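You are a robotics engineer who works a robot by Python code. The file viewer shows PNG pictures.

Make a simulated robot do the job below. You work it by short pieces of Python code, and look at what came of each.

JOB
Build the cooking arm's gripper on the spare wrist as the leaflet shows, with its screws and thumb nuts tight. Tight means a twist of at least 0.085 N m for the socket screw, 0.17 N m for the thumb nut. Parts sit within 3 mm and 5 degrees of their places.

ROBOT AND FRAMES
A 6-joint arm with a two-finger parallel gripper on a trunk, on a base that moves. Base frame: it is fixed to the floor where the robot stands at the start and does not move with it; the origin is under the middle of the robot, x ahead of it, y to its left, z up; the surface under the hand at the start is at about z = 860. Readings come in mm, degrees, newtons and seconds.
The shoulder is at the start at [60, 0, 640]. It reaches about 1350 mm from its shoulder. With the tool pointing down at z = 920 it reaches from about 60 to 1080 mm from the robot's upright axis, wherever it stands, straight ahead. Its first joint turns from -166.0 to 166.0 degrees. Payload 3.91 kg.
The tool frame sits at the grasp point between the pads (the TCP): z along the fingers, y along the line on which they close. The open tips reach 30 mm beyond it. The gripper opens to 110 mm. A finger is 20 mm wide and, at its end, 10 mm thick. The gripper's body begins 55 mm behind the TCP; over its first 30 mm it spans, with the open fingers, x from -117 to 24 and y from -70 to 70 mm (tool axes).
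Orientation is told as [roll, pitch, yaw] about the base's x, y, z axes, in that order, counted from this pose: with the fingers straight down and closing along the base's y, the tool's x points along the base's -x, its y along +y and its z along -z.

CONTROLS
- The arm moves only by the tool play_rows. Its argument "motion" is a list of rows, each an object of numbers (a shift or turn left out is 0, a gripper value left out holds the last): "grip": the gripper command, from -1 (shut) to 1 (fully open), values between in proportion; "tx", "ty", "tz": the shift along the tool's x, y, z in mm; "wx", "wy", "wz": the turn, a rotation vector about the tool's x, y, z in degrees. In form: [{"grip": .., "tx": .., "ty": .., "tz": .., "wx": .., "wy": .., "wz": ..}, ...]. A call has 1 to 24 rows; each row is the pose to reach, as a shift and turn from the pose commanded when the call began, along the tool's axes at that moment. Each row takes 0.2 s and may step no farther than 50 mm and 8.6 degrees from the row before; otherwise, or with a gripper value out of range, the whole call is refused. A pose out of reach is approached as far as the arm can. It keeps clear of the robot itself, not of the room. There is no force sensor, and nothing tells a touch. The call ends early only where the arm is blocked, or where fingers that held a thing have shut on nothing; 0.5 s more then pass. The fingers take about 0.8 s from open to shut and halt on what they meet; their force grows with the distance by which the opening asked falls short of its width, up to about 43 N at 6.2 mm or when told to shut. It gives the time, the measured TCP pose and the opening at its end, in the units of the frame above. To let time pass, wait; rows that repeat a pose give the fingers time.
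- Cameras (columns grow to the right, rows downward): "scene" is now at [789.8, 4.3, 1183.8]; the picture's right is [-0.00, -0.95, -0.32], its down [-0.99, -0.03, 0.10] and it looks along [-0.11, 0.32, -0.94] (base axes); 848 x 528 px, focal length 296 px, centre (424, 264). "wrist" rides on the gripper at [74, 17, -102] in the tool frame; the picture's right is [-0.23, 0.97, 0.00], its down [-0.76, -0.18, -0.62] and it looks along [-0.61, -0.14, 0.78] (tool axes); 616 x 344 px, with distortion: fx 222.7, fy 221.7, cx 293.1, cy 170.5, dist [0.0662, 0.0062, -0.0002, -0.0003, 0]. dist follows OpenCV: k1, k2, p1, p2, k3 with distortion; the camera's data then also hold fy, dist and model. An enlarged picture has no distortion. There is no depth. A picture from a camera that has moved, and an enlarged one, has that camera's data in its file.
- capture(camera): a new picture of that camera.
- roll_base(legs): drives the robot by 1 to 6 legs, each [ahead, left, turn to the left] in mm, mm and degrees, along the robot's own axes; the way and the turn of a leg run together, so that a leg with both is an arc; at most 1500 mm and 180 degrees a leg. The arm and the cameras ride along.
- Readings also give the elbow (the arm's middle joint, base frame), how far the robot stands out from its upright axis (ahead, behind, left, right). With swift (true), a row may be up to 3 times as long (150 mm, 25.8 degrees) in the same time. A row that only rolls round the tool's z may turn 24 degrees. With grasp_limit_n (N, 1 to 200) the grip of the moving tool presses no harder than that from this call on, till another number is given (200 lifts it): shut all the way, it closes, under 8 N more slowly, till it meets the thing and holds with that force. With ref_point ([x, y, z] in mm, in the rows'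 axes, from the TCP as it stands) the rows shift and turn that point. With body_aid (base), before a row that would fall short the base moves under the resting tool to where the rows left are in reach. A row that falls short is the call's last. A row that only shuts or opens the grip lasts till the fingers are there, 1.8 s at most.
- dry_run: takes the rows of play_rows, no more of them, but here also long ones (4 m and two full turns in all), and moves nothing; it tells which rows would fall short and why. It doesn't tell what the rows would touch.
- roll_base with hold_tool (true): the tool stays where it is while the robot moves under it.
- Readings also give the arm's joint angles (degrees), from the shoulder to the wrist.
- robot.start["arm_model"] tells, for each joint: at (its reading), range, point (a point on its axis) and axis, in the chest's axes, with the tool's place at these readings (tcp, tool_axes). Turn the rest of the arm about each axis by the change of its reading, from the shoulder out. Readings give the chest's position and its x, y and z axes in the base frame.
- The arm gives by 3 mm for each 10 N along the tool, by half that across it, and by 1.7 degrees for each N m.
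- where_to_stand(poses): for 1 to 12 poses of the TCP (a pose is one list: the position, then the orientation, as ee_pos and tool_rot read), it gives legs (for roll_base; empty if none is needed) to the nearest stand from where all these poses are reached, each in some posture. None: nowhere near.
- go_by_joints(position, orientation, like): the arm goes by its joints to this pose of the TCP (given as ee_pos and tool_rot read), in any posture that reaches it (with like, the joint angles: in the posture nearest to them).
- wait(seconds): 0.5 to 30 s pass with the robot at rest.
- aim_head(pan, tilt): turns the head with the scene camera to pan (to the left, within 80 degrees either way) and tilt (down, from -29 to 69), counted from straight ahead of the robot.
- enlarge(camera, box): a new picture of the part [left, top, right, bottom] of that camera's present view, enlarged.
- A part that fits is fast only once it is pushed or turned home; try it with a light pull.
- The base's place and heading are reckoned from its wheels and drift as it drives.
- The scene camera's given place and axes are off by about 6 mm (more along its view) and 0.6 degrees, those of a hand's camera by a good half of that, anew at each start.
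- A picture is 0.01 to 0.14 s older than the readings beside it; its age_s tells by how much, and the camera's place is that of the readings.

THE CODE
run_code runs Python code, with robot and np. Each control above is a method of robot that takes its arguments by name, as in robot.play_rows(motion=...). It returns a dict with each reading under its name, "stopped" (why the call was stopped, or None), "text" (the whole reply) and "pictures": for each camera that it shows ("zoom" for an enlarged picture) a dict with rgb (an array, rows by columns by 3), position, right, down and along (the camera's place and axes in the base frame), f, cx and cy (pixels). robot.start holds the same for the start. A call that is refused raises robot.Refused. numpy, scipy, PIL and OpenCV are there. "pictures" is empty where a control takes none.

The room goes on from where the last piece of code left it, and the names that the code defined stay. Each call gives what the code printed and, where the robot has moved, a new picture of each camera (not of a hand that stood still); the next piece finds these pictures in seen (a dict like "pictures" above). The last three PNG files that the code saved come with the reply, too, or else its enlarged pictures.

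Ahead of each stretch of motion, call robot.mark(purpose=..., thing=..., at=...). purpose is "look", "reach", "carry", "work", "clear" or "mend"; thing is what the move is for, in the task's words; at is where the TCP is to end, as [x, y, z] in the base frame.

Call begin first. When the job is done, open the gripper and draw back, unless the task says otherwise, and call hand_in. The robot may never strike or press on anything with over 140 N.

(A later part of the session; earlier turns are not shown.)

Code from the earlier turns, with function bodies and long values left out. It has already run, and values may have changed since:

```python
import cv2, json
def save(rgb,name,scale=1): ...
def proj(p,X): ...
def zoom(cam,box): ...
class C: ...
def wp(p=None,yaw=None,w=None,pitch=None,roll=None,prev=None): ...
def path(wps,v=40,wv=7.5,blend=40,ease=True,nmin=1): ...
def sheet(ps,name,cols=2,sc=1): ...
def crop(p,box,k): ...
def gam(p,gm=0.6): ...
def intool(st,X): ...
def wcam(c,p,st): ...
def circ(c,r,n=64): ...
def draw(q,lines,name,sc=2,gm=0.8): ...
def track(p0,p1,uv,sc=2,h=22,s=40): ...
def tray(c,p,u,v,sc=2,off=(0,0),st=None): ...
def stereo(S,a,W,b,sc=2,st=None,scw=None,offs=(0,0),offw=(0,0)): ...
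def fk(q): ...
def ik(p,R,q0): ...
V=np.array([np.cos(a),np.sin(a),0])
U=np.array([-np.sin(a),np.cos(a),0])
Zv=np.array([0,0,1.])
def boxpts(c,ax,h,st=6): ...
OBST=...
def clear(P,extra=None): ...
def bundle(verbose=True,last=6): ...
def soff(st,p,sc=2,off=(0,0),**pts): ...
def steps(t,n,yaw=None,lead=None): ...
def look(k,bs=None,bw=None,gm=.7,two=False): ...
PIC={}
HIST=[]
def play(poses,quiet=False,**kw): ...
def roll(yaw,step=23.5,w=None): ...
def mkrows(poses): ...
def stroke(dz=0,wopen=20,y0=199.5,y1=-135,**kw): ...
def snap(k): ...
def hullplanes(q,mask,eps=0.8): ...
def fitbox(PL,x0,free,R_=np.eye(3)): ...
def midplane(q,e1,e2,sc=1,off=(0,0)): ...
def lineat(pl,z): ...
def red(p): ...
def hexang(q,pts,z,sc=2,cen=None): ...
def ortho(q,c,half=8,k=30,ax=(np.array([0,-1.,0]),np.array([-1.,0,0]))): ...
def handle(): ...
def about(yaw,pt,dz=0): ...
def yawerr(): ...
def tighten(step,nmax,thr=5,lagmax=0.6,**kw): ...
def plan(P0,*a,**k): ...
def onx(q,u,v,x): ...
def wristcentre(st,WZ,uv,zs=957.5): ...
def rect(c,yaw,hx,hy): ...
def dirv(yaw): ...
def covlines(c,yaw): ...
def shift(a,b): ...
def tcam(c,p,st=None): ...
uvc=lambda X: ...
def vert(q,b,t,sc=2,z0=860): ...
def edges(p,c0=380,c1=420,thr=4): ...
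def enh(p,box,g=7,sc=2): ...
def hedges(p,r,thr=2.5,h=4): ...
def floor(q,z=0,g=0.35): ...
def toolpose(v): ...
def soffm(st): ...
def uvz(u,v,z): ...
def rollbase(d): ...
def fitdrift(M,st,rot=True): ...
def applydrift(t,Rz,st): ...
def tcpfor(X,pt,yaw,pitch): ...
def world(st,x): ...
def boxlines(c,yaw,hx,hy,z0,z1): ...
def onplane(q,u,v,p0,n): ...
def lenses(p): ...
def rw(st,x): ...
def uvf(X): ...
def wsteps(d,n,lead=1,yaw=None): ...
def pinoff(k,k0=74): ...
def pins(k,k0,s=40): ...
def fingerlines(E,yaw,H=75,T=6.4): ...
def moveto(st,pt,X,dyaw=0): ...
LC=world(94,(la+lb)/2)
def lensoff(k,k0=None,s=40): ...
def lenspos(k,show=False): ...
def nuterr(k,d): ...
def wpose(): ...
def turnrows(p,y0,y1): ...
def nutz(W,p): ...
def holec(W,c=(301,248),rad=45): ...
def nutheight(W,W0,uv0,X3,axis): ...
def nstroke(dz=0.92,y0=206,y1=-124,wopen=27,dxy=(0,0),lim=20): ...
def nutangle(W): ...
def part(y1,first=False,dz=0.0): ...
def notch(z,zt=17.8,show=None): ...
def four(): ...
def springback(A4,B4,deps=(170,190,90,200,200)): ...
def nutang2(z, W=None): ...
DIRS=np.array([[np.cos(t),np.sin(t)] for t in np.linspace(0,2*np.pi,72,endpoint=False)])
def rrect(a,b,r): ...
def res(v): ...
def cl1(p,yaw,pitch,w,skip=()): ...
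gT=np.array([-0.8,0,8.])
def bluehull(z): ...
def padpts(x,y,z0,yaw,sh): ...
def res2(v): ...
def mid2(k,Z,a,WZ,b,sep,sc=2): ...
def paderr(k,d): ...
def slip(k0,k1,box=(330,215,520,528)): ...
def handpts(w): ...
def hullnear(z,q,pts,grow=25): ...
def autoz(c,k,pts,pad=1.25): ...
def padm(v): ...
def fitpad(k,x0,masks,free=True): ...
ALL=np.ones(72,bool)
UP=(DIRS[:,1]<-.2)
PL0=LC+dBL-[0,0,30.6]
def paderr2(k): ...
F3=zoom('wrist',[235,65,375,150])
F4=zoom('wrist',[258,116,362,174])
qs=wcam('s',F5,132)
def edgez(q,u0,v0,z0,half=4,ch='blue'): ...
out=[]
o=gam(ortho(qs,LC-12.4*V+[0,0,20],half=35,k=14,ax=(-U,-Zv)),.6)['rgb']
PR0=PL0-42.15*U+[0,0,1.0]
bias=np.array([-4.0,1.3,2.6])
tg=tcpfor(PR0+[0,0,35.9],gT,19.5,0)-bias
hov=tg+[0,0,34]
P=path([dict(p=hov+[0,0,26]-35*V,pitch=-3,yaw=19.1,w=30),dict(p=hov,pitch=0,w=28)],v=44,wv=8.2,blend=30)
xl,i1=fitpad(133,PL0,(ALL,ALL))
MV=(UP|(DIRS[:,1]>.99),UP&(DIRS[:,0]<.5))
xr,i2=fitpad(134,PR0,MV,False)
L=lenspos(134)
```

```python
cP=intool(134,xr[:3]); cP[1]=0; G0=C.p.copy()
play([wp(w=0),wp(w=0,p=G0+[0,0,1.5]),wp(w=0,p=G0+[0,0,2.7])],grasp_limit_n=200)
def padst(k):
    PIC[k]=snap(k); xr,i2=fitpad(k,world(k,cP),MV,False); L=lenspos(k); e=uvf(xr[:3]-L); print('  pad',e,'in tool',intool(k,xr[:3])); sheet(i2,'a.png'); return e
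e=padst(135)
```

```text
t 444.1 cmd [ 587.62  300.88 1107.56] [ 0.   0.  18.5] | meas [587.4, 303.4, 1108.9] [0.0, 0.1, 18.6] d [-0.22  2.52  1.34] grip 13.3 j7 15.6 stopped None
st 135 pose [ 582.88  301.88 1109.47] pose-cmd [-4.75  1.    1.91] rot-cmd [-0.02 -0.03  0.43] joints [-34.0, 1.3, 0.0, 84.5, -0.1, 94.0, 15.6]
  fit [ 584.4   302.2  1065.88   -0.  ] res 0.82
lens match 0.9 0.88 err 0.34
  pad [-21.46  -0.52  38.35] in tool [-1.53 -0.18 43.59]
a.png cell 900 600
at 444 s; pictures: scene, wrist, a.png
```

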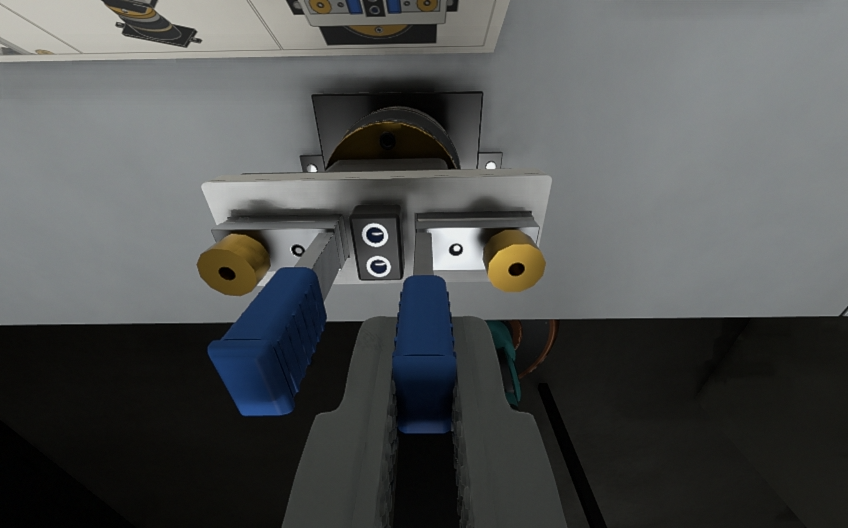

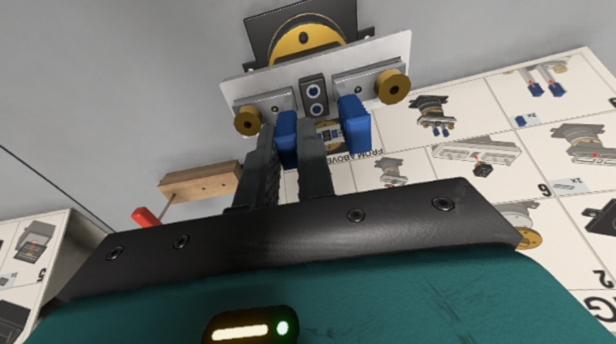

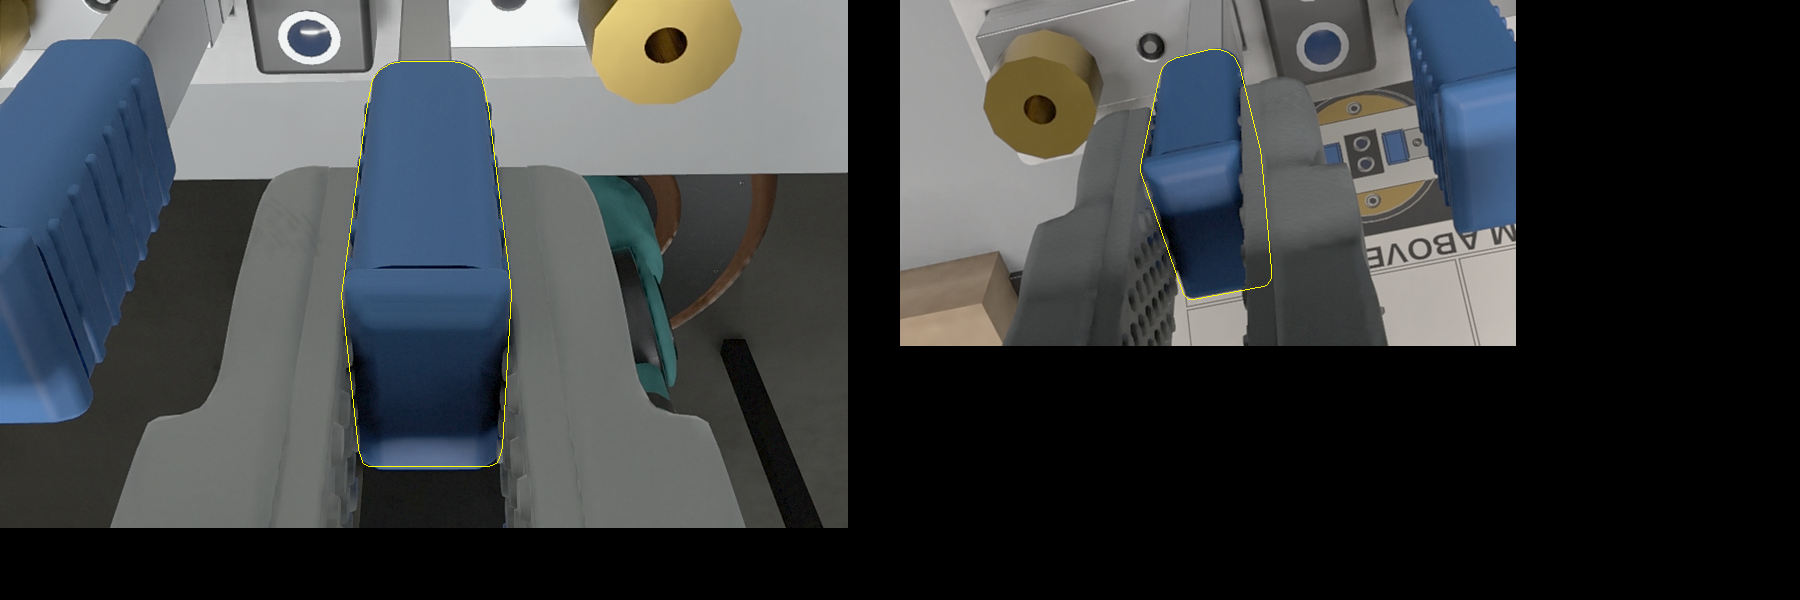

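```python
robot.mark(purpose='mend',thing='second blue pad',at=[float(G0[0]),float(G0[1]),1105.])
q=G0+0.3*U+0.1*V
play([wp(p=[q[0],q[1],z]) for z in (1113,1123,1132,1137)]); e=padst(136)
```

```text
t 445.3 cmd [ 587.62  301.2  1137.  ] [ 0.   0.  18.5] | meas [585.9, 303.1, 1138.4] [-0.1, 0.1, 18.6] d [-1.72  1.9   1.4 ] grip 13.3 j7 15.7 stopped None
st 136 pose [ 582.68  302.18 1138.34] pose-cmd [-4.94  0.98  1.34] rot-cmd [-0.09 -0.04  0.4 ] joints [-34.1, 1.9, 0.0, 80.9, -0.1, 97.1, 15.7]
  fit [ 584.26  302.45 1094.77   -0.  ] res 0.84
lens match 0.92 0.87 err 0.27
  pad [-21.46   0.06  66.5 ] in tool [-1.58 -0.18 43.57]
a.png cell 900 600
at 445 s; pictures: scene, wrist, a.png
```

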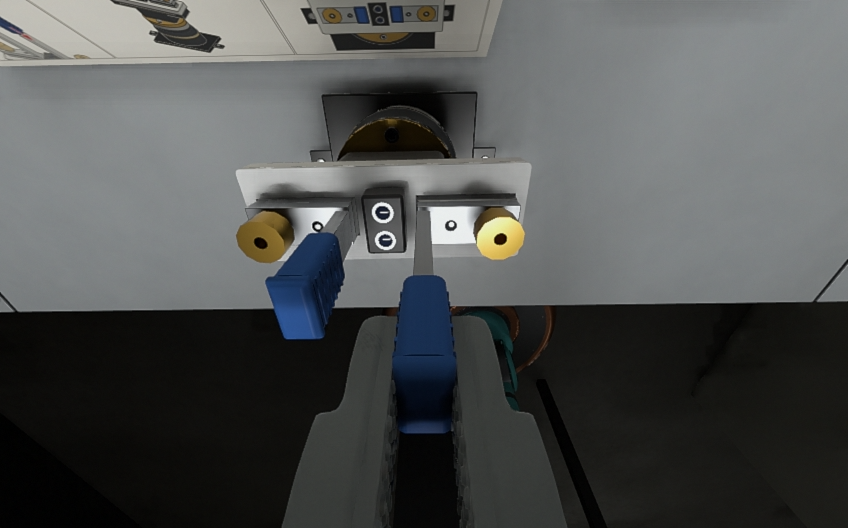

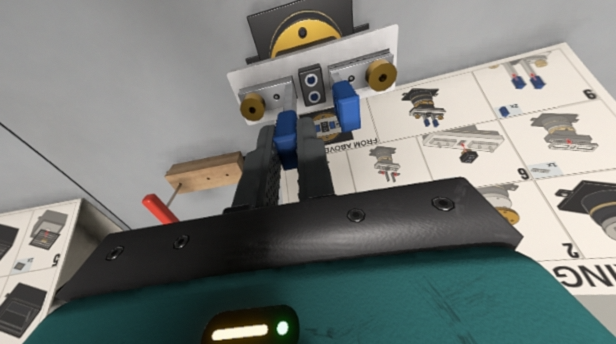

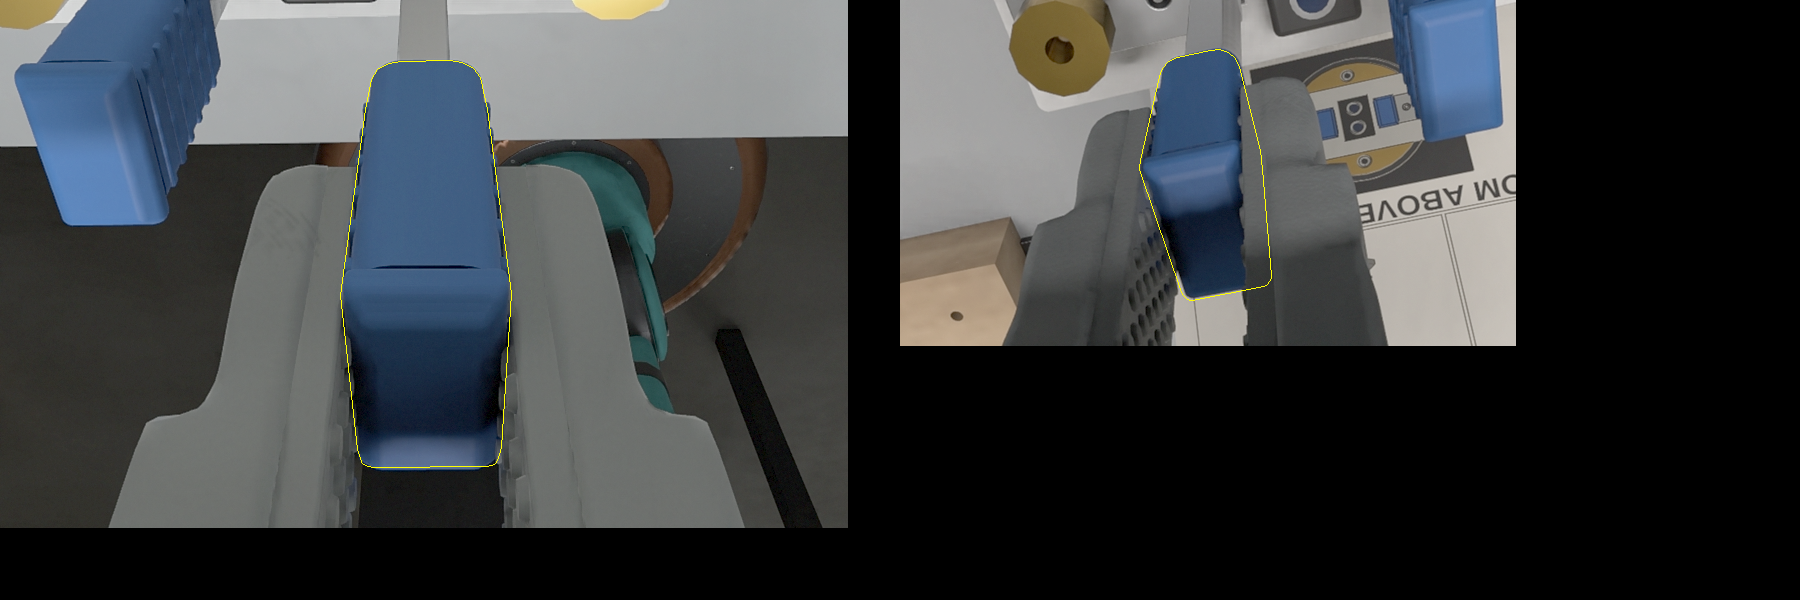

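```python
q=C.p+0.25*U-0.2*V
play([wp(p=[q[0],q[1],z]) for z in (1135,1131,1126)],quiet=True); print(C.last['ee_pos'])
assert C.last['ee_pos'][2]<1131
play([wp(p=[q[0],q[1],z]) for z in (1120,1113,1107,1103,1099.5,1096.5,1094)]); e=padst(137)
```

```text
[587.8, 303.8, 1127.6]
t 447.9 cmd [ 587.35  301.37 1094.  ] [ 0.   0.  18.5] | meas [586.9, 304.1, 1104.6] [0.1, -0.1, 18.5] d [-0.45  2.73 10.6 ] grip 13.3 j7 15.6 stopped None
st 137 pose [ 582.68  302.35 1104.87] pose-cmd [-4.67  0.98 10.87] rot-cmd [ 0.12 -0.08  0.41] joints [-34.0, 1.3, 0.0, 85.1, 0.0, 93.4, 15.6]
  fit [ 584.24  302.82 1061.26   -0.  ] res 0.69
lens match 0.89 0.88 err 0.24
  pad [-21.11  -0.26  33.82] in tool [-1.54 -0.13 43.61]
a.png cell 900 600
at 448 s; pictures: scene, wrist, a.png
```

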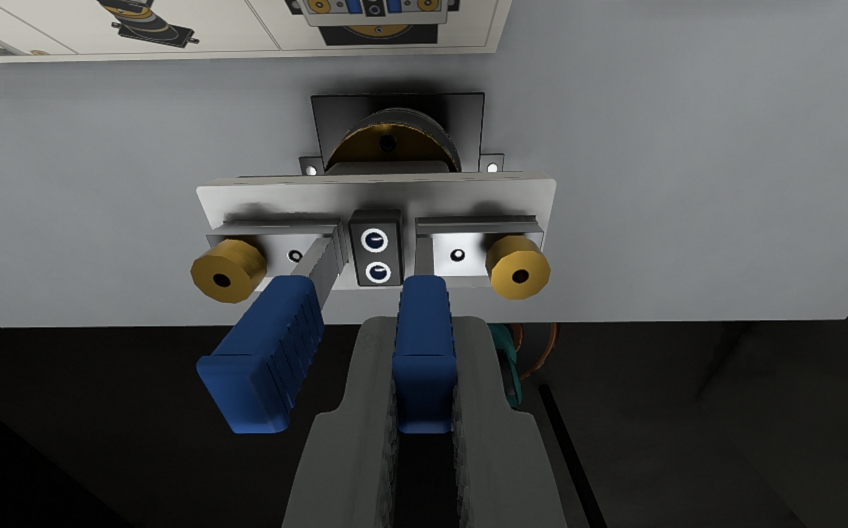

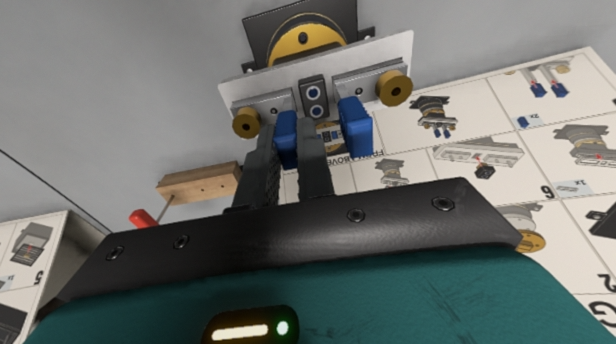

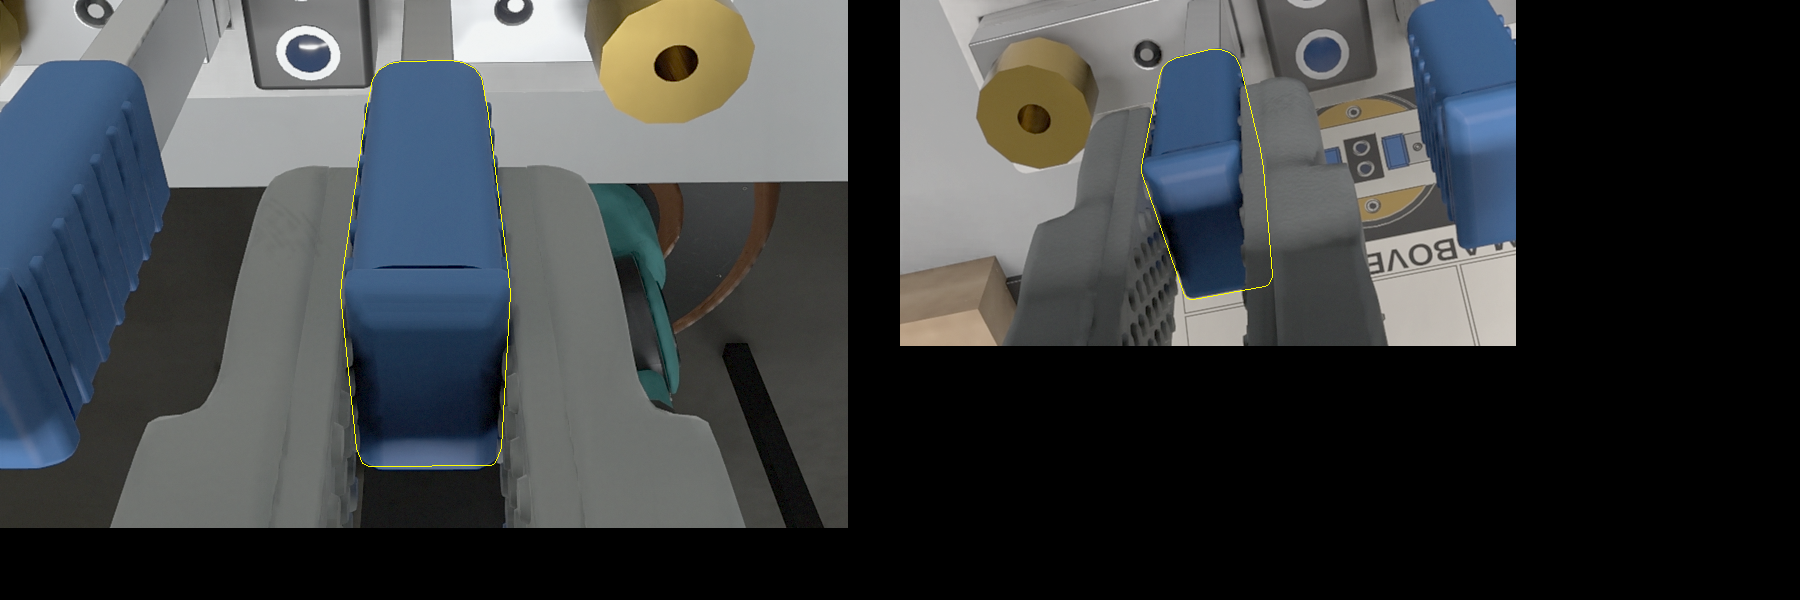

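```python
q=C.p+0.15*U
play([wp(p=[q[0],q[1],z]) for z in (1099.5,1102.8,1104.3)]); e=padst(138)
```

```text
t 448.7 cmd [ 587.3   301.51 1104.3 ] [ 0.   0.  18.5] | meas [587.2, 304.3, 1104.6] [0.1, 0.1, 18.6] d [-0.1   2.79  0.3 ] grip 13.3 j7 15.6 stopped None
st 138 pose [ 582.77  302.56 1104.79] pose-cmd [-4.52  1.05  0.49] rot-cmd [0.   0.05 0.43] joints [-34.0, 1.4, 0.0, 85.0, 0.0, 93.6, 15.6]
  fit [ 584.24  302.95 1061.17   -0.  ] res 0.71
lens match 0.89 0.88 err 0.21
  pad [-21.09  -0.2   33.9 ] in tool [-1.55 -0.12 43.62]
a.png cell 900 600
at 449 s; pictures: scene, wrist, a.png
```

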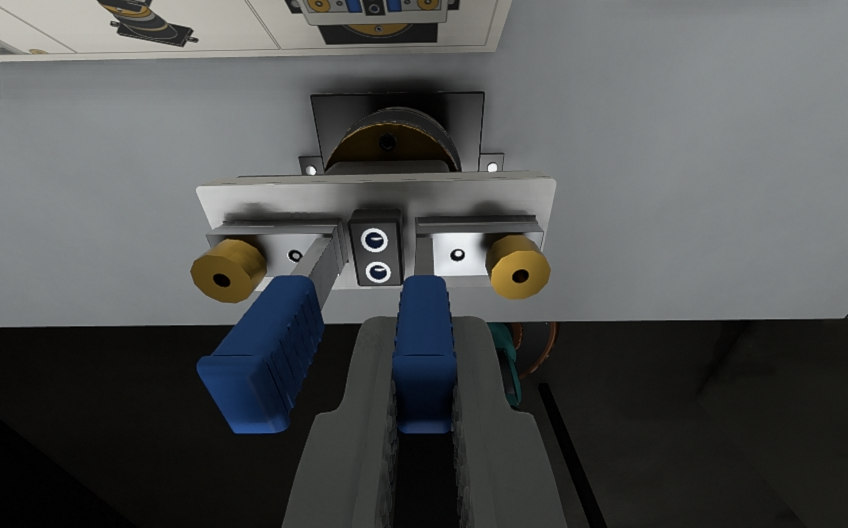

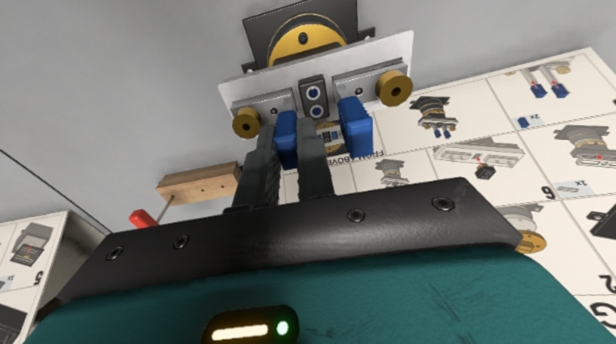

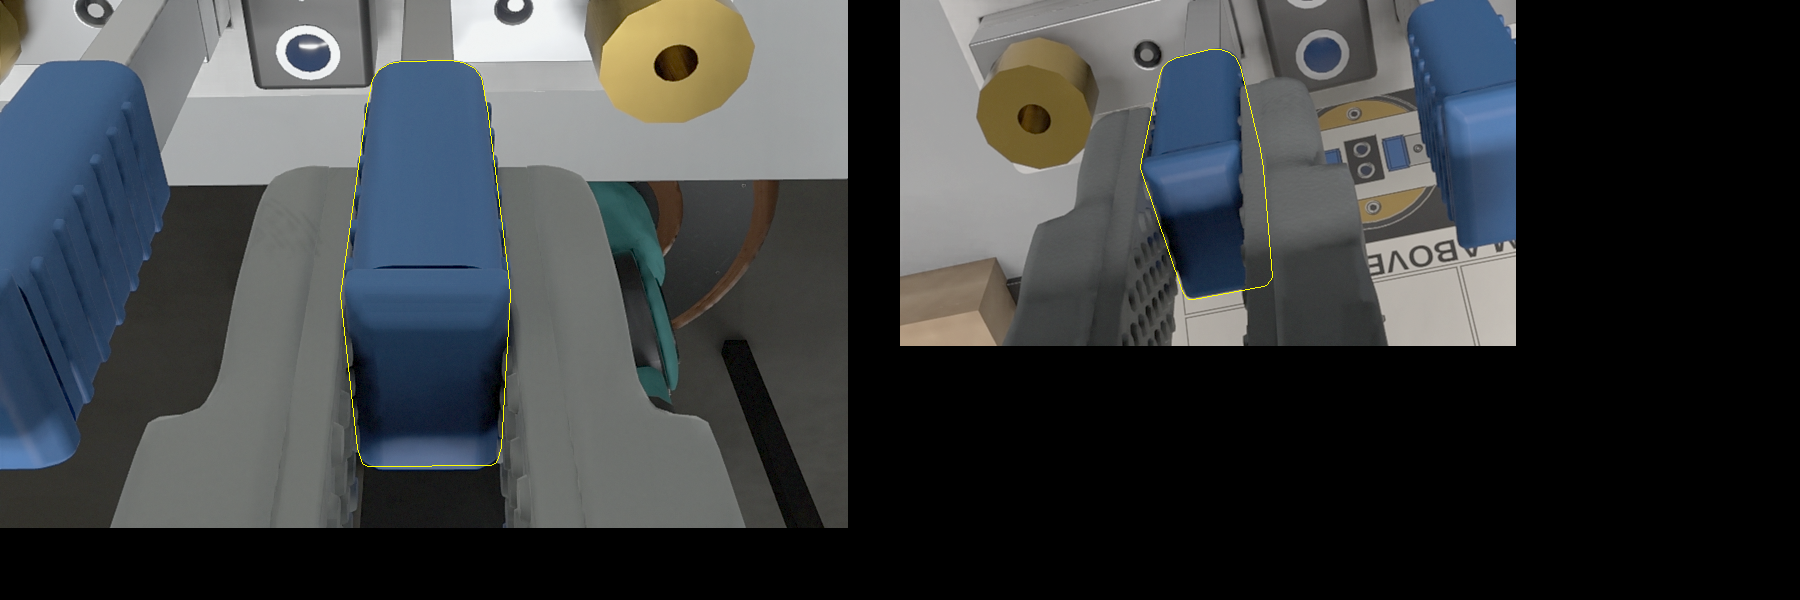

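```python
robot.mark(purpose='clear',thing='second blue pad',at=[float(q[0]),float(q[1]),1140.])
play([wp(p=[q[0],q[1],1102.2])],quiet=True)
play([wp(w=28)]+[wp(p=[q[0],q[1],z],w=28) for z in (1110,1126,1138)])
PIC[139]=snap(139); xl,i1=fitpad(139,PL0,(ALL,ALL)); xr,i2=fitpad(139,PR0,(ALL,ALL)); L=lenspos(139); print(uvf(xl[:3]-L),uvf(xr[:3]-L)); sheet(i1+i2,'a.png')
for h in HIST:
    if 150<h[2]<232: print(h[2],len(h[1]),h[1][-1].round(1),'zmax',h[1][:,2].max().round(1),np.round(h[3],1),np.round(h[4],1),h[6])
```

```text
t 450.8 cmd [ 587.3   301.51 1138.  ] [ 0.   0.  18.5] | meas [589.0, 305.9, 1139.5] [0.0, 0.1, 18.6] d [1.7  4.39 1.5 ] grip 28.0 j7 15.8 stopped None
st 139 pose [ 584.01  304.75 1138.8 ] pose-cmd [-3.29  3.24  0.8 ] rot-cmd [-0.05  0.04  0.43] joints [-34.3, 2.2, 0.0, 80.5, -0.1, 97.3, 15.8]
  fit [ 571.22  342.5  1061.1    -0.17] res 1.05
  fit [ 585.06  302.41 1062.38   -0.31] res 1.47
lens match 0.91 0.85 err 0.25
[21.3   0.25 33.46] [-21.11  -0.08  34.73]
a.png cell 900 600
150.5 1 [ 546.   308.7 1057.8  -86.     0.     0.     0. ] zmax 1057.8 [ 544.5  310.3 1059.7] [ -0.3  -0.1 -85.7] 17.0
151.4 2 [ 545.7  308.8 1057.8  -98.     0.     0.     0. ] zmax 1057.8 [ 544.2  310.2 1059.7] [ -0.1   0.  -97.6] 17.0
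152.2 2 [ 545.5  309.1 1057.8 -110.     0.     0.     0. ] zmax 1057.8 [ 544.4  310.3 1059.6] [   0.1   -0.1 -109.4] 17.0
153.0 1 [ 545.4  309.2 1057.8 -115.     0.     0.     0. ] zmax 1057.8 [ 544.2  310.2 1059.5] [   0.     0.  -114.4] 17.0
153.6 1 [ 545.3  309.3 1057.8 -123.     0.     0.     0. ] zmax 1057.8 [ 544.6  310.3 1059.5] [  -0.3   -0.2 -122.3] 17.1
155.1 4 [ 545.3  309.3 1075.8 -121.     0.     0.     0. ] zmax 1075.8 [ 544.2  308.3 1077.6] [  -0.1    0.  -121.1] 17.0
158.3 14 [ 611.8  334.8 1065.7  134.8    0.     0.     0. ] zmax 1079.3 [ 608.4  336.3 1066.3] [  0.1   0.  134.5] 17.0
159.1 2 [ 612.5  334.5 1063.9  135.1    0.     0.     0. ] zmax 1064.8 [ 612.3  335.3 1064.5] [  0.3  -0.1 135. ] 17.0
160.2 5 [ 612.7  334.9 1057.5  135.1    0.     0.     0. ] zmax 1063.6 [ 610.7  335.6 1059.8] [ -0.1   0.1 135.1] 17.0
162.3 8 [ 613.7  335.4 1057.5   75.1    0.     0.     0. ] zmax 1057.5 [ 611.7  337.6 1060. ] [-0.2 -0.1 75.1] 17.4
164.4 8 [ 614.7  334.8 1057.5   15.1    0.     0.     0. ] zmax 1057.5 [ 612.   335.8 1058.9] [ 0.2  0.1 15.5] 17.4
165.2 2 [ 614.8  334.4 1057.5   -0.9    0.     0.     0. ] zmax 1057.5 [ 612.3  335.5 1058.8] [-0.1  0.3 -0.6] 17.4
166.1 2 [ 614.8  334.1 1057.5  -16.9    0.     0.     0. ] zmax 1057.5 [ 613.3  335.3 1060. ] [  0.1   0.2 -16.4] 17.3
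167.0 2 [ 614.8  333.9 1057.5  -28.9    0.     0.     0. ] zmax 1057.5 [ 613.2  335.6 1059.9] [  0.    0.2 -28. ] 17.4
170.6 16 [ 839.3  101.3 1009.1   19.5    0.     0.     0. ] zmax 1092.2 [ 836.5  101.8 1011.2] [-0.1  0.  19.3] 16.9
171.5 3 [ 839.5  101.7 1004.    19.5    0.     0.     0. ] zmax 1007.6 [ 836.2  100.8 1006.1] [-0.1  0.  19.3] 16.9
172.5 4 [839.3 102.6 999.5  19.5   0.    0.    0. ] zmax 1003.8 [ 837.   103.5 1000.8] [-0.1  0.  19.3] 16.9
173.7 4 [839.4 102.3 971.2  19.5   0.    0.    0. ] zmax 994.4 [838.3 102.6 971.8] [-0.1  0.  19.3] 16.9
174.3 1 [839.4 102.3 971.2  19.5   0.    0.   40. ] zmax 971.2 [838.3 102.8 971.5] [-0.1  0.  19.3] 39.7
177.5 10 [655.6  -9.5 975.   16.3   0.    0.   72. ] zmax 1044.2 [656.1  -9.6 974.4] [ 0.  -0.1 16.3] 71.9
179.5 5 [654.6  -9.6 928.7  16.3   0.    0.    0. ] zmax 966.6 [651.7  -9.  930.8] [ 0.1  0.  16.3] 49.9
183.6 16 [ 579.5  322.  1040.3  109.5    0.     0.     0. ] zmax 1066.2 [ 577.5  324.  1041.1] [  0.3   0.3 109.2] 49.9
184.4 2 [ 580.1  320.7 1035.8  109.7    0.     0.     0. ] zmax 1038.0 [ 578.4  321.2 1036.7] [  0.3   0.3 109.2] 49.9
186.1 6 [ 580.1  320.6 1018.3  109.8    0.     0.     0. ] zmax 1033.3 [ 579.1  320.7 1023.1] [  0.1   0.1 109.9] 49.9
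186.7 2 [ 580.1  320.6 1011.3  109.8    0.     0.     0. ] zmax 1014.8 [ 579.1  320.7 1023.1] [  0.1   0.1 109.9] 49.9
187.4 2 [ 580.1  320.6 1025.8  109.8    0.     0.     0. ] zmax 1025.8 [ 579.1  320.7 1023.1] [  0.1   0.1 109.9] 49.9
188.1 2 [ 580.1  320.6 1023.   109.8    0.     0.    78. ] zmax 1023.0 [ 578.   320.2 1023.7] [  0.2   0.1 109.9] 78.0
190.4 9 [ 468.  503. 1075.   97.    0.    0.   78.] zmax 1079.1 [ 465.5  501.4 1075. ] [ 0.2  0.1 97.2] 78.0
195.7 9 [446.5 513.  910.   46.    0.    0.   78. ] zmax 1066.5 [442.  512.3 910.9] [ 0.   0.  46.2] 78.0
197.6 4 [448.3 513.  891.5  46.    0.    0.    0. ] zmax 903.8 [446.4 512.  892.8] [-0.1  0.2 46.1] 56.6
200.7 13 [ 579.4  322.2 1048.   109.7    0.     0.     0. ] zmax 1084.0 [ 576.3  322.4 1048.8] [  0.1   0.1 109.5] 56.6
201.5 2 [ 580.2  322.9 1043.5  109.9    0.     0.     0. ] zmax 1045.8 [ 577.8  321.8 1043.6] [  0.2   0.2 109.9] 56.6
202.5 4 [ 579.9  323.4 1028.   109.9    0.     0.     0. ] zmax 1039.6 [ 577.5  323.7 1031.1] [  0.2   0.1 109.8] 56.6
203.1 2 [ 579.9  323.4 1022.5  109.9    0.     0.     0. ] zmax 1025.0 [ 577.3  323.6 1031. ] [  0.    0.  109.9] 56.6
204.0 2 [ 579.9  323.4 1032.7  109.9    0.     0.     0. ] zmax 1032.7 [ 578.3  323.9 1033.7] [  0.3   0.1 109.8] 56.6
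205.5 6 [ 579.8  323.2 1029.4  109.9    0.     0.     0. ] zmax 1042.0 [ 577.4  324.  1031.1] [  0.    0.1 109.7] 56.6
206.1 2 [ 579.8  323.2 1017.   109.9    0.     0.     0. ] zmax 1023.0 [ 577.3  323.5 1031. ] [ -0.1   0.  109.7] 56.6
207.1 2 [ 579.8  323.2 1031.3  109.9    0.     0.     0. ] zmax 1031.3 [ 578.6  323.2 1032.7] [  0.1   0.  109.7] 56.6
209.3 10 [ 579.5  323.  1030.1  109.9    0.     0.     0. ] zmax 1042.0 [ 577.3  324.5 1030.7] [  0.2   0.2 109.9] 56.6
211.4 7 [ 575.   335.  1100.    93.3   20.     0.    40. ] zmax 1100.0 [ 571.6  333.7 1103.1] [-0.1 20.  93.4] 40.1
216.6 10 [697.2 806.1 928.9  93.5  20.    0.   38. ] zmax 1093.1 [696.1 808.1 931.7] [-0.2 20.  93.4] 37.6
217.7 4 [703.  801.8 907.5  93.7  20.    0.   38. ] zmax 923.3 [703.  806.2 910.9] [-0.2 20.1 94. ] 37.6
218.4 2 [702.8 799.9 906.3  93.7  20.    0.    0. ] zmax 906.3 [701.4 804.5 910.3] [-0.1 20.1 94. ] 20.7
223.5 20 [ 588.4  326.4 1064.8   19.5   20.     0.     0. ] zmax 1092.0 [ 586.3  329.3 1066. ] [ 0.  19.9 19.8] 20.7
224.2 2 [ 588.9  327.3 1060.8   19.4   20.     0.     0. ] zmax 1062.8 [ 588.3  330.7 1063.2] [ 0.  19.9 19.8] 20.7
224.8 1 [ 588.3  327.6 1060.    19.4   20.     0.     0. ] zmax 1060.0 [ 589.1  330.6 1061.5] [ 0.  19.9 19.8] 20.7
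225.4 1 [ 587.1  327.4 1060.    19.4   20.     0.     0. ] zmax 1060.0 [ 587.   331.5 1062.1] [ 0.  19.9 19.8] 20.7
226.4 3 [ 587.1  327.2 1053.    19.4   20.     0.     0. ] zmax 1057.6 [ 586.5  330.5 1055.4] [ 0.  19.9 19.8] 20.7
227.3 3 [ 585.9  326.8 1042.    19.4   20.     0.     0. ] zmax 1049.5 [ 586.1  330.5 1050. ] [ 0.1 19.9 19.8] 20.7
228.0 2 [ 587.1  327.2 1049.7   19.4   20.     0.     0. ] zmax 1049.7 [ 586.1  330.5 1050. ] [ 0.1 19.9 19.8] 20.7
229.0 2 [ 587.1  327.2 1048.3   19.4   20.     0.    28. ] zmax 1048.3 [ 587.3  330.3 1050.7] [ 0.1 20.  19.8] 27.7
at 451 s; pictures: scene, wrist, a.png
```

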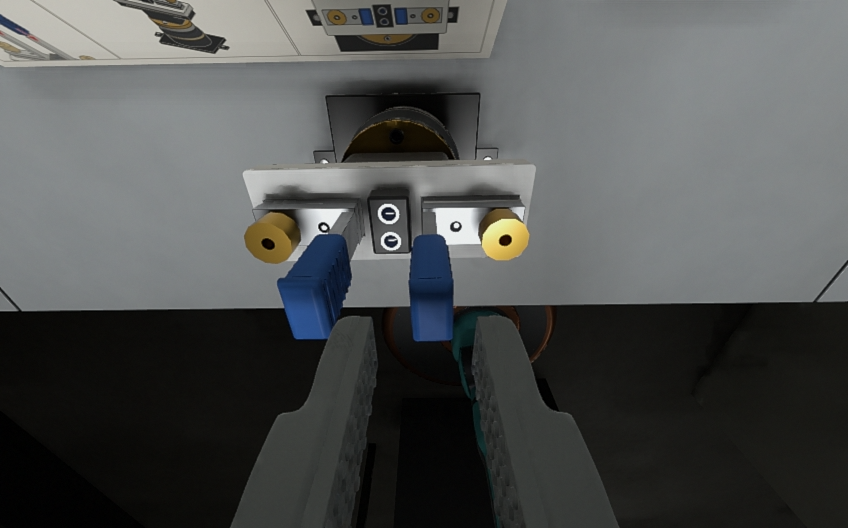

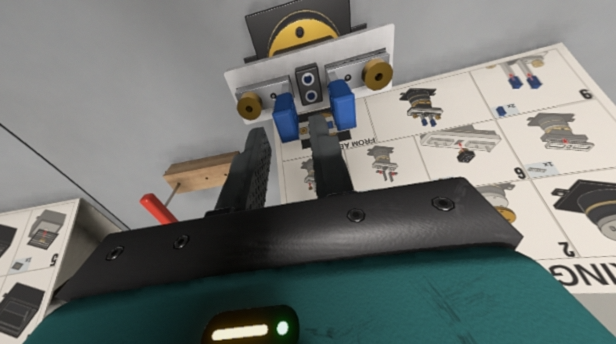

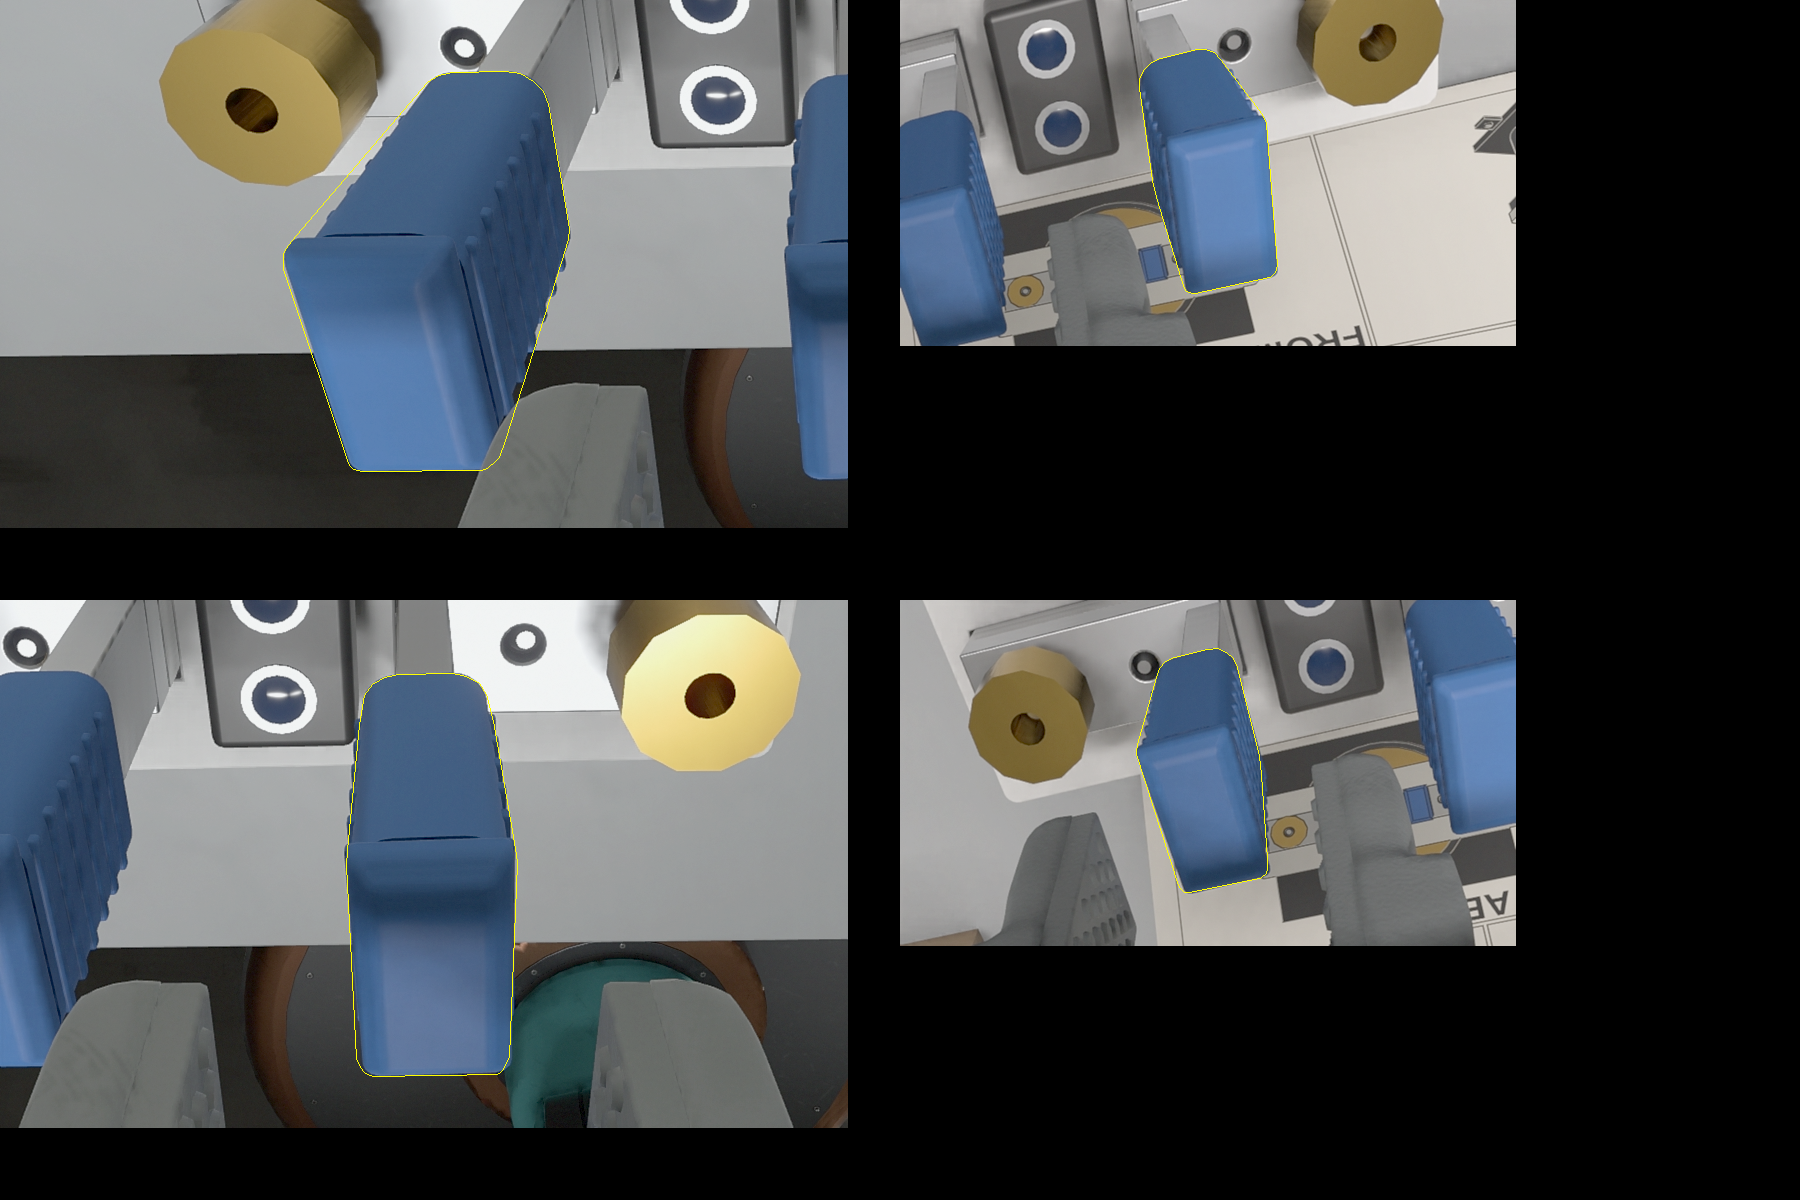

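```python
robot.mark(purpose='mend',thing='second blue pad',at=[float(q[0]),float(q[1]),1104.])
x_=intool(139,xr[:3]); print(x_)
play([wp(p=[587.45,300.9,z],w=28) for z in (1131,1118,1108,1104.6)],quiet=True); PIC[140]=snap(140)
def relh(k):
    PIC[k]=snap(k); zs=zoom('scene',[250,225,470,362]); zw=zoom('wrist',[262,80,382,147]); qs_,qw_=wcam('s',zs,k),wcam('w',zw,k); out=[]
    for u in (21.3,-21.0):
        a_,b_=edgez(qs_,u,12.4,34.6,4),edgez(qw_,u,-12.4,34.6,4)
        X1,X2=LC+u*U+12.4*V+a_*Zv,LC+u*U-12.4*V+b_*Zv; d1,d2=uvf(X1-qs_['position']),uvf(X2-qw_['position']); k1,k2=d1[2]/d1[1],d2[2]/d2[1]; dv=(b_-a_)/(k1-k2); out.append((dv,a_+k1*dv))
    out=np.array(out); print('   t',C.last['t'],'right minus left (V,z)',(out[1]-out[0]).round(2),'grip',C.last['grip_width']); sheet([gam(zs,.7),gam(zw,.7)],'a.png'); return (out[1]-out[0])[1]
xr,i2=fitpad(140,PR0,MV,False); print(intool(140,xr[:3])); relh(140)
```

```text
[-0.31 -2.52 76.43]
st 140 pose [ 582.98  301.62 1107.46] pose-cmd [-4.47  0.72  2.86] rot-cmd [-0.05  0.06  0.45] joints [-34.1, 1.3, 0.0, 84.8, -0.1, 93.9, 15.6]
  fit [ 585.01  302.75 1062.67   -0.  ] res 0.76
[-2.35  0.44 44.79]
st 140 pose [ 582.98  301.62 1107.46] pose-cmd [-4.47  0.72  2.86] rot-cmd [-0.05  0.06  0.45] joints [-34.1, 1.3, 0.0, 84.8, -0.1, 93.9, 15.6]
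   t 452.0 right minus left (V,z) [-0.36  1.13] grip 28.0
a.png cell 900 600
at 452 s; pictures: scene, wrist, a.png
```

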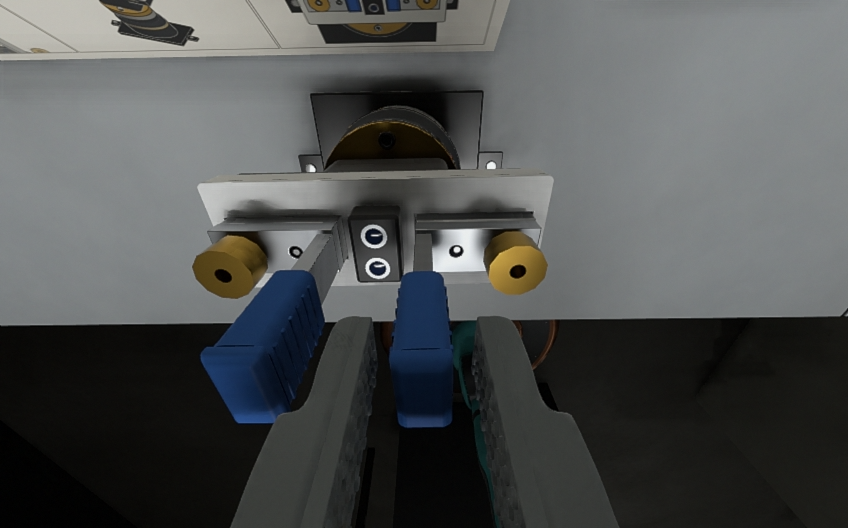

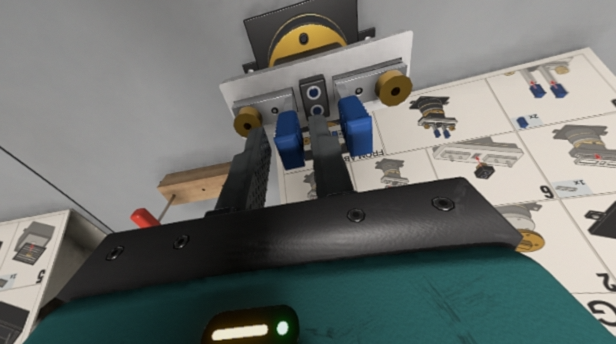

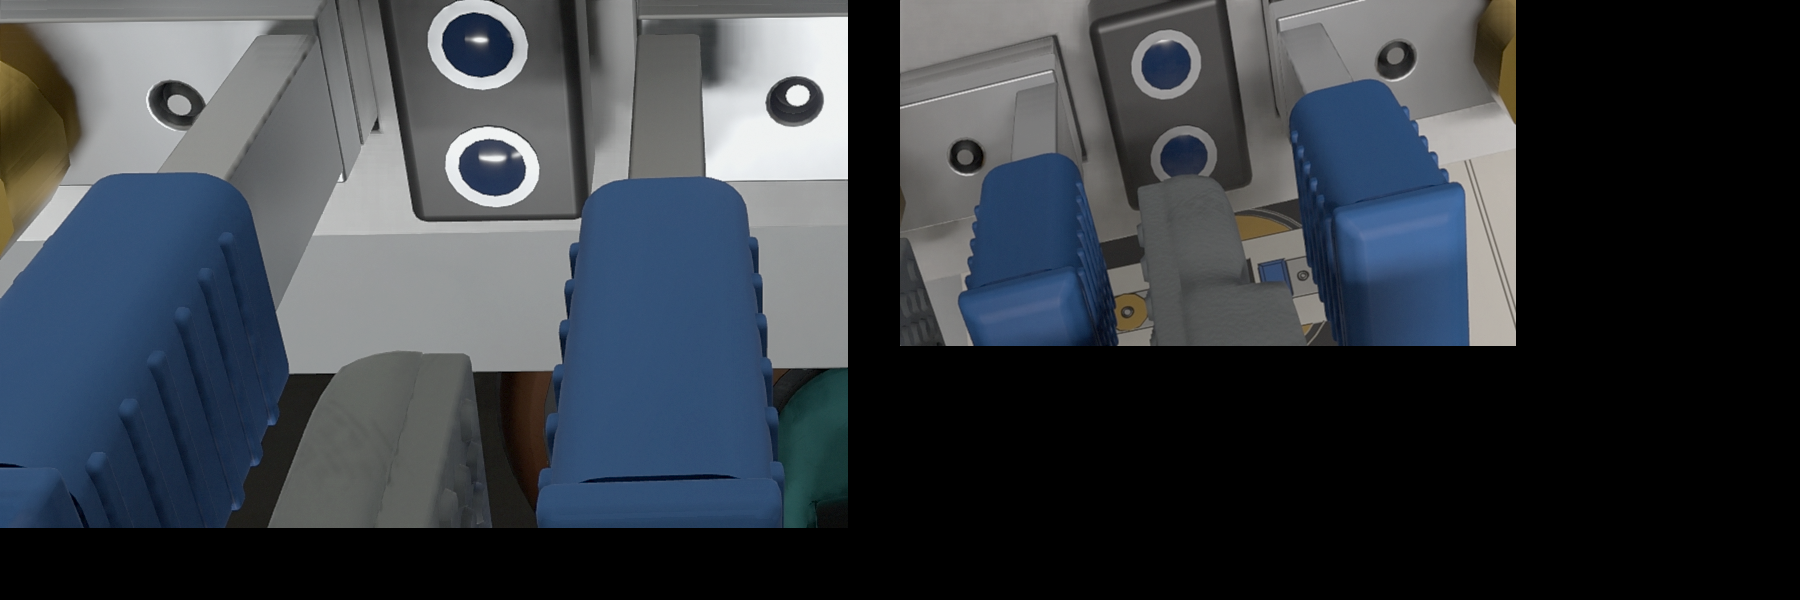

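```python
q=np.array([587.45,301.3,0])
play([wp(w=0)]+[wp(p=[q[0],q[1],z],w=0) for z in (1108,1118,1130,1136,1134,1130,1125)],quiet=True,grasp_limit_n=200); print(C.last['ee_pos'])
assert C.last['ee_pos'][2]<1130
play([wp(p=[q[0],q[1],z]) for z in (1118,1110,1105,1102.6)],quiet=True); relh(141)
play([wp(p=[q[0],q[1],z]) for z in (1100.5,1098.5)],quiet=True); relh(142)
play([wp(p=[q[0],q[1],z]) for z in (1096,1093,1090.5)],quiet=True); relh(143)
```

```text
[585.1, 302.6, 1129.7]
st 141 pose [ 582.99  302.5  1106.3 ] pose-cmd [-4.46  1.2   3.7 ] rot-cmd [ 0.01 -0.28  0.47] joints [-34.2, 1.3, 0.0, 84.9, -0.2, 93.4, 15.7]
   t 455.2 right minus left (V,z) [-0.22  0.71] grip 13.1
a.png cell 900 600
st 142 pose [ 582.55  302.57 1105.76] pose-cmd [-4.9   1.27  7.26] rot-cmd [ 0.01 -0.24  0.48] joints [-34.1, 1.3, 0.0, 85.0, -0.2, 93.3, 15.7]
   t 455.9 right minus left (V,z) [-0.55 -0.03] grip 13.1
a.png cell 900 600
st 143 pose [ 582.58  302.48 1105.76] pose-cmd [-4.87  1.18 15.26] rot-cmd [ 0.09 -0.27  0.53] joints [-34.1, 1.4, 0.0, 85.0, -0.1, 93.3, 15.6]
   t 456.8 right minus left (V,z) [-0.54 -0.06] grip 13.1
a.png cell 900 600
at 457 s; pictures: scene, wrist, a.png
```

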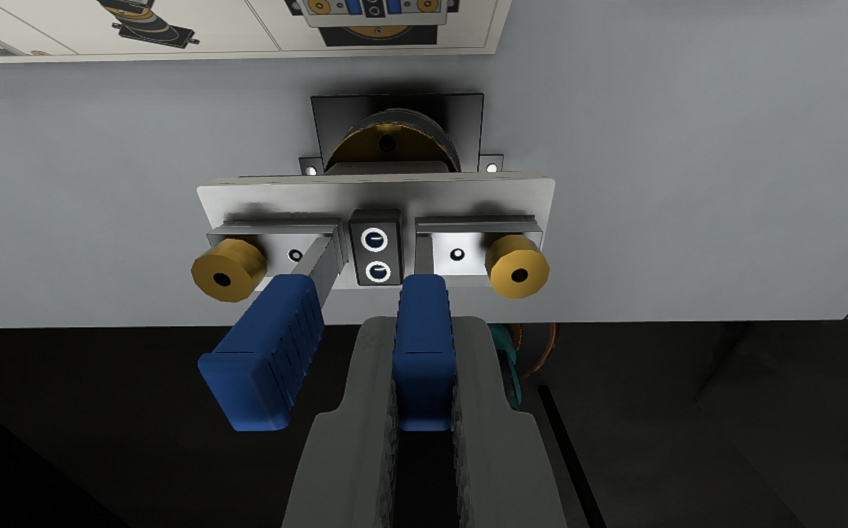

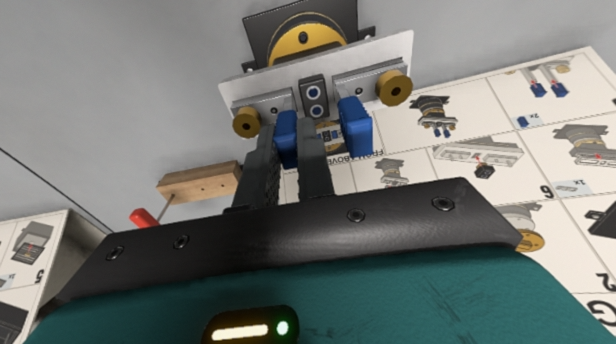

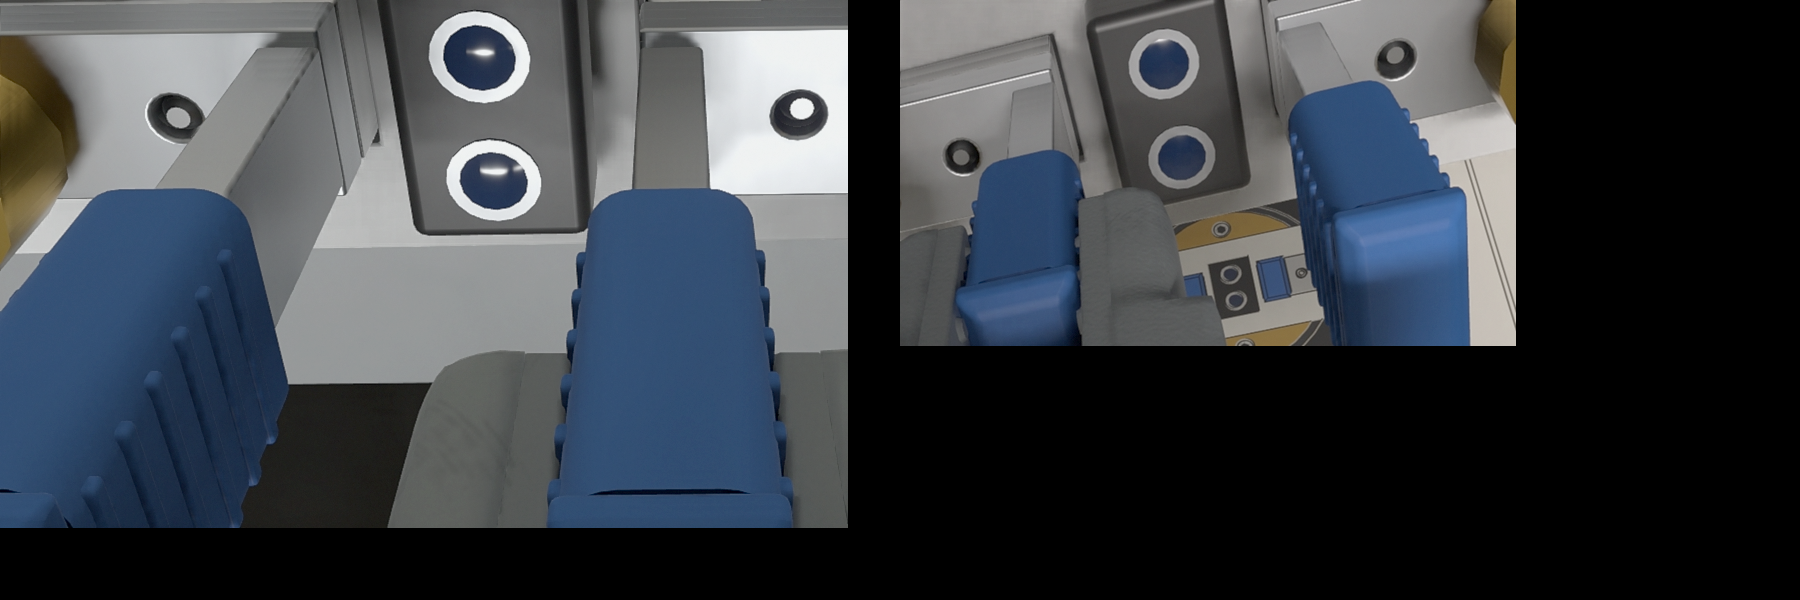

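```python
q=np.array([587.3,301.35,0])
play([wp(p=[q[0],q[1],z]) for z in (1095,1099,1101.5)],quiet=True); h1=relh(144)
if h1<0.3:
    play([wp(p=[q[0],q[1],z]) for z in (1102,1102.4)],quiet=True,grasp_limit_n=14); h2=relh(145)
    if h2<0.3:
        play([wp(p=[q[0],q[1],z]) for z in (1102.7,1102.9)],quiet=True,grasp_limit_n=3); h3=relh(146)
```

```text
st 144 pose [ 582.55  302.55 1105.77] pose-cmd [-4.75  1.2   4.27] rot-cmd [ 0.01 -0.24  0.53] joints [-34.1, 1.3, 0.0, 85.0, -0.2, 93.3, 15.7]
   t 457.5 right minus left (V,z) [-0.54 -0.01] grip 13.1
a.png cell 900 600
st 145 pose [ 582.58  302.66 1105.81] pose-cmd [-4.72  1.31  3.41] rot-cmd [-0.07 -0.24  0.57] joints [-34.2, 1.3, 0.0, 85.0, -0.2, 93.4, 15.6]
   t 458.1 right minus left (V,z) [-0.55  0.02] grip 13.5
a.png cell 900 600
st 146 pose [ 582.63  302.73 1105.77] pose-cmd [-4.67  1.38  2.87] rot-cmd [-0.15 -0.18  0.59] joints [-34.2, 1.3, 0.0, 85.0, -0.3, 93.5, 15.6]
   t 458.6 right minus left (V,z) [-0.58 -0.  ] grip 14.2
a.png cell 900 600
at 459 s; pictures: scene, wrist, a.png
```

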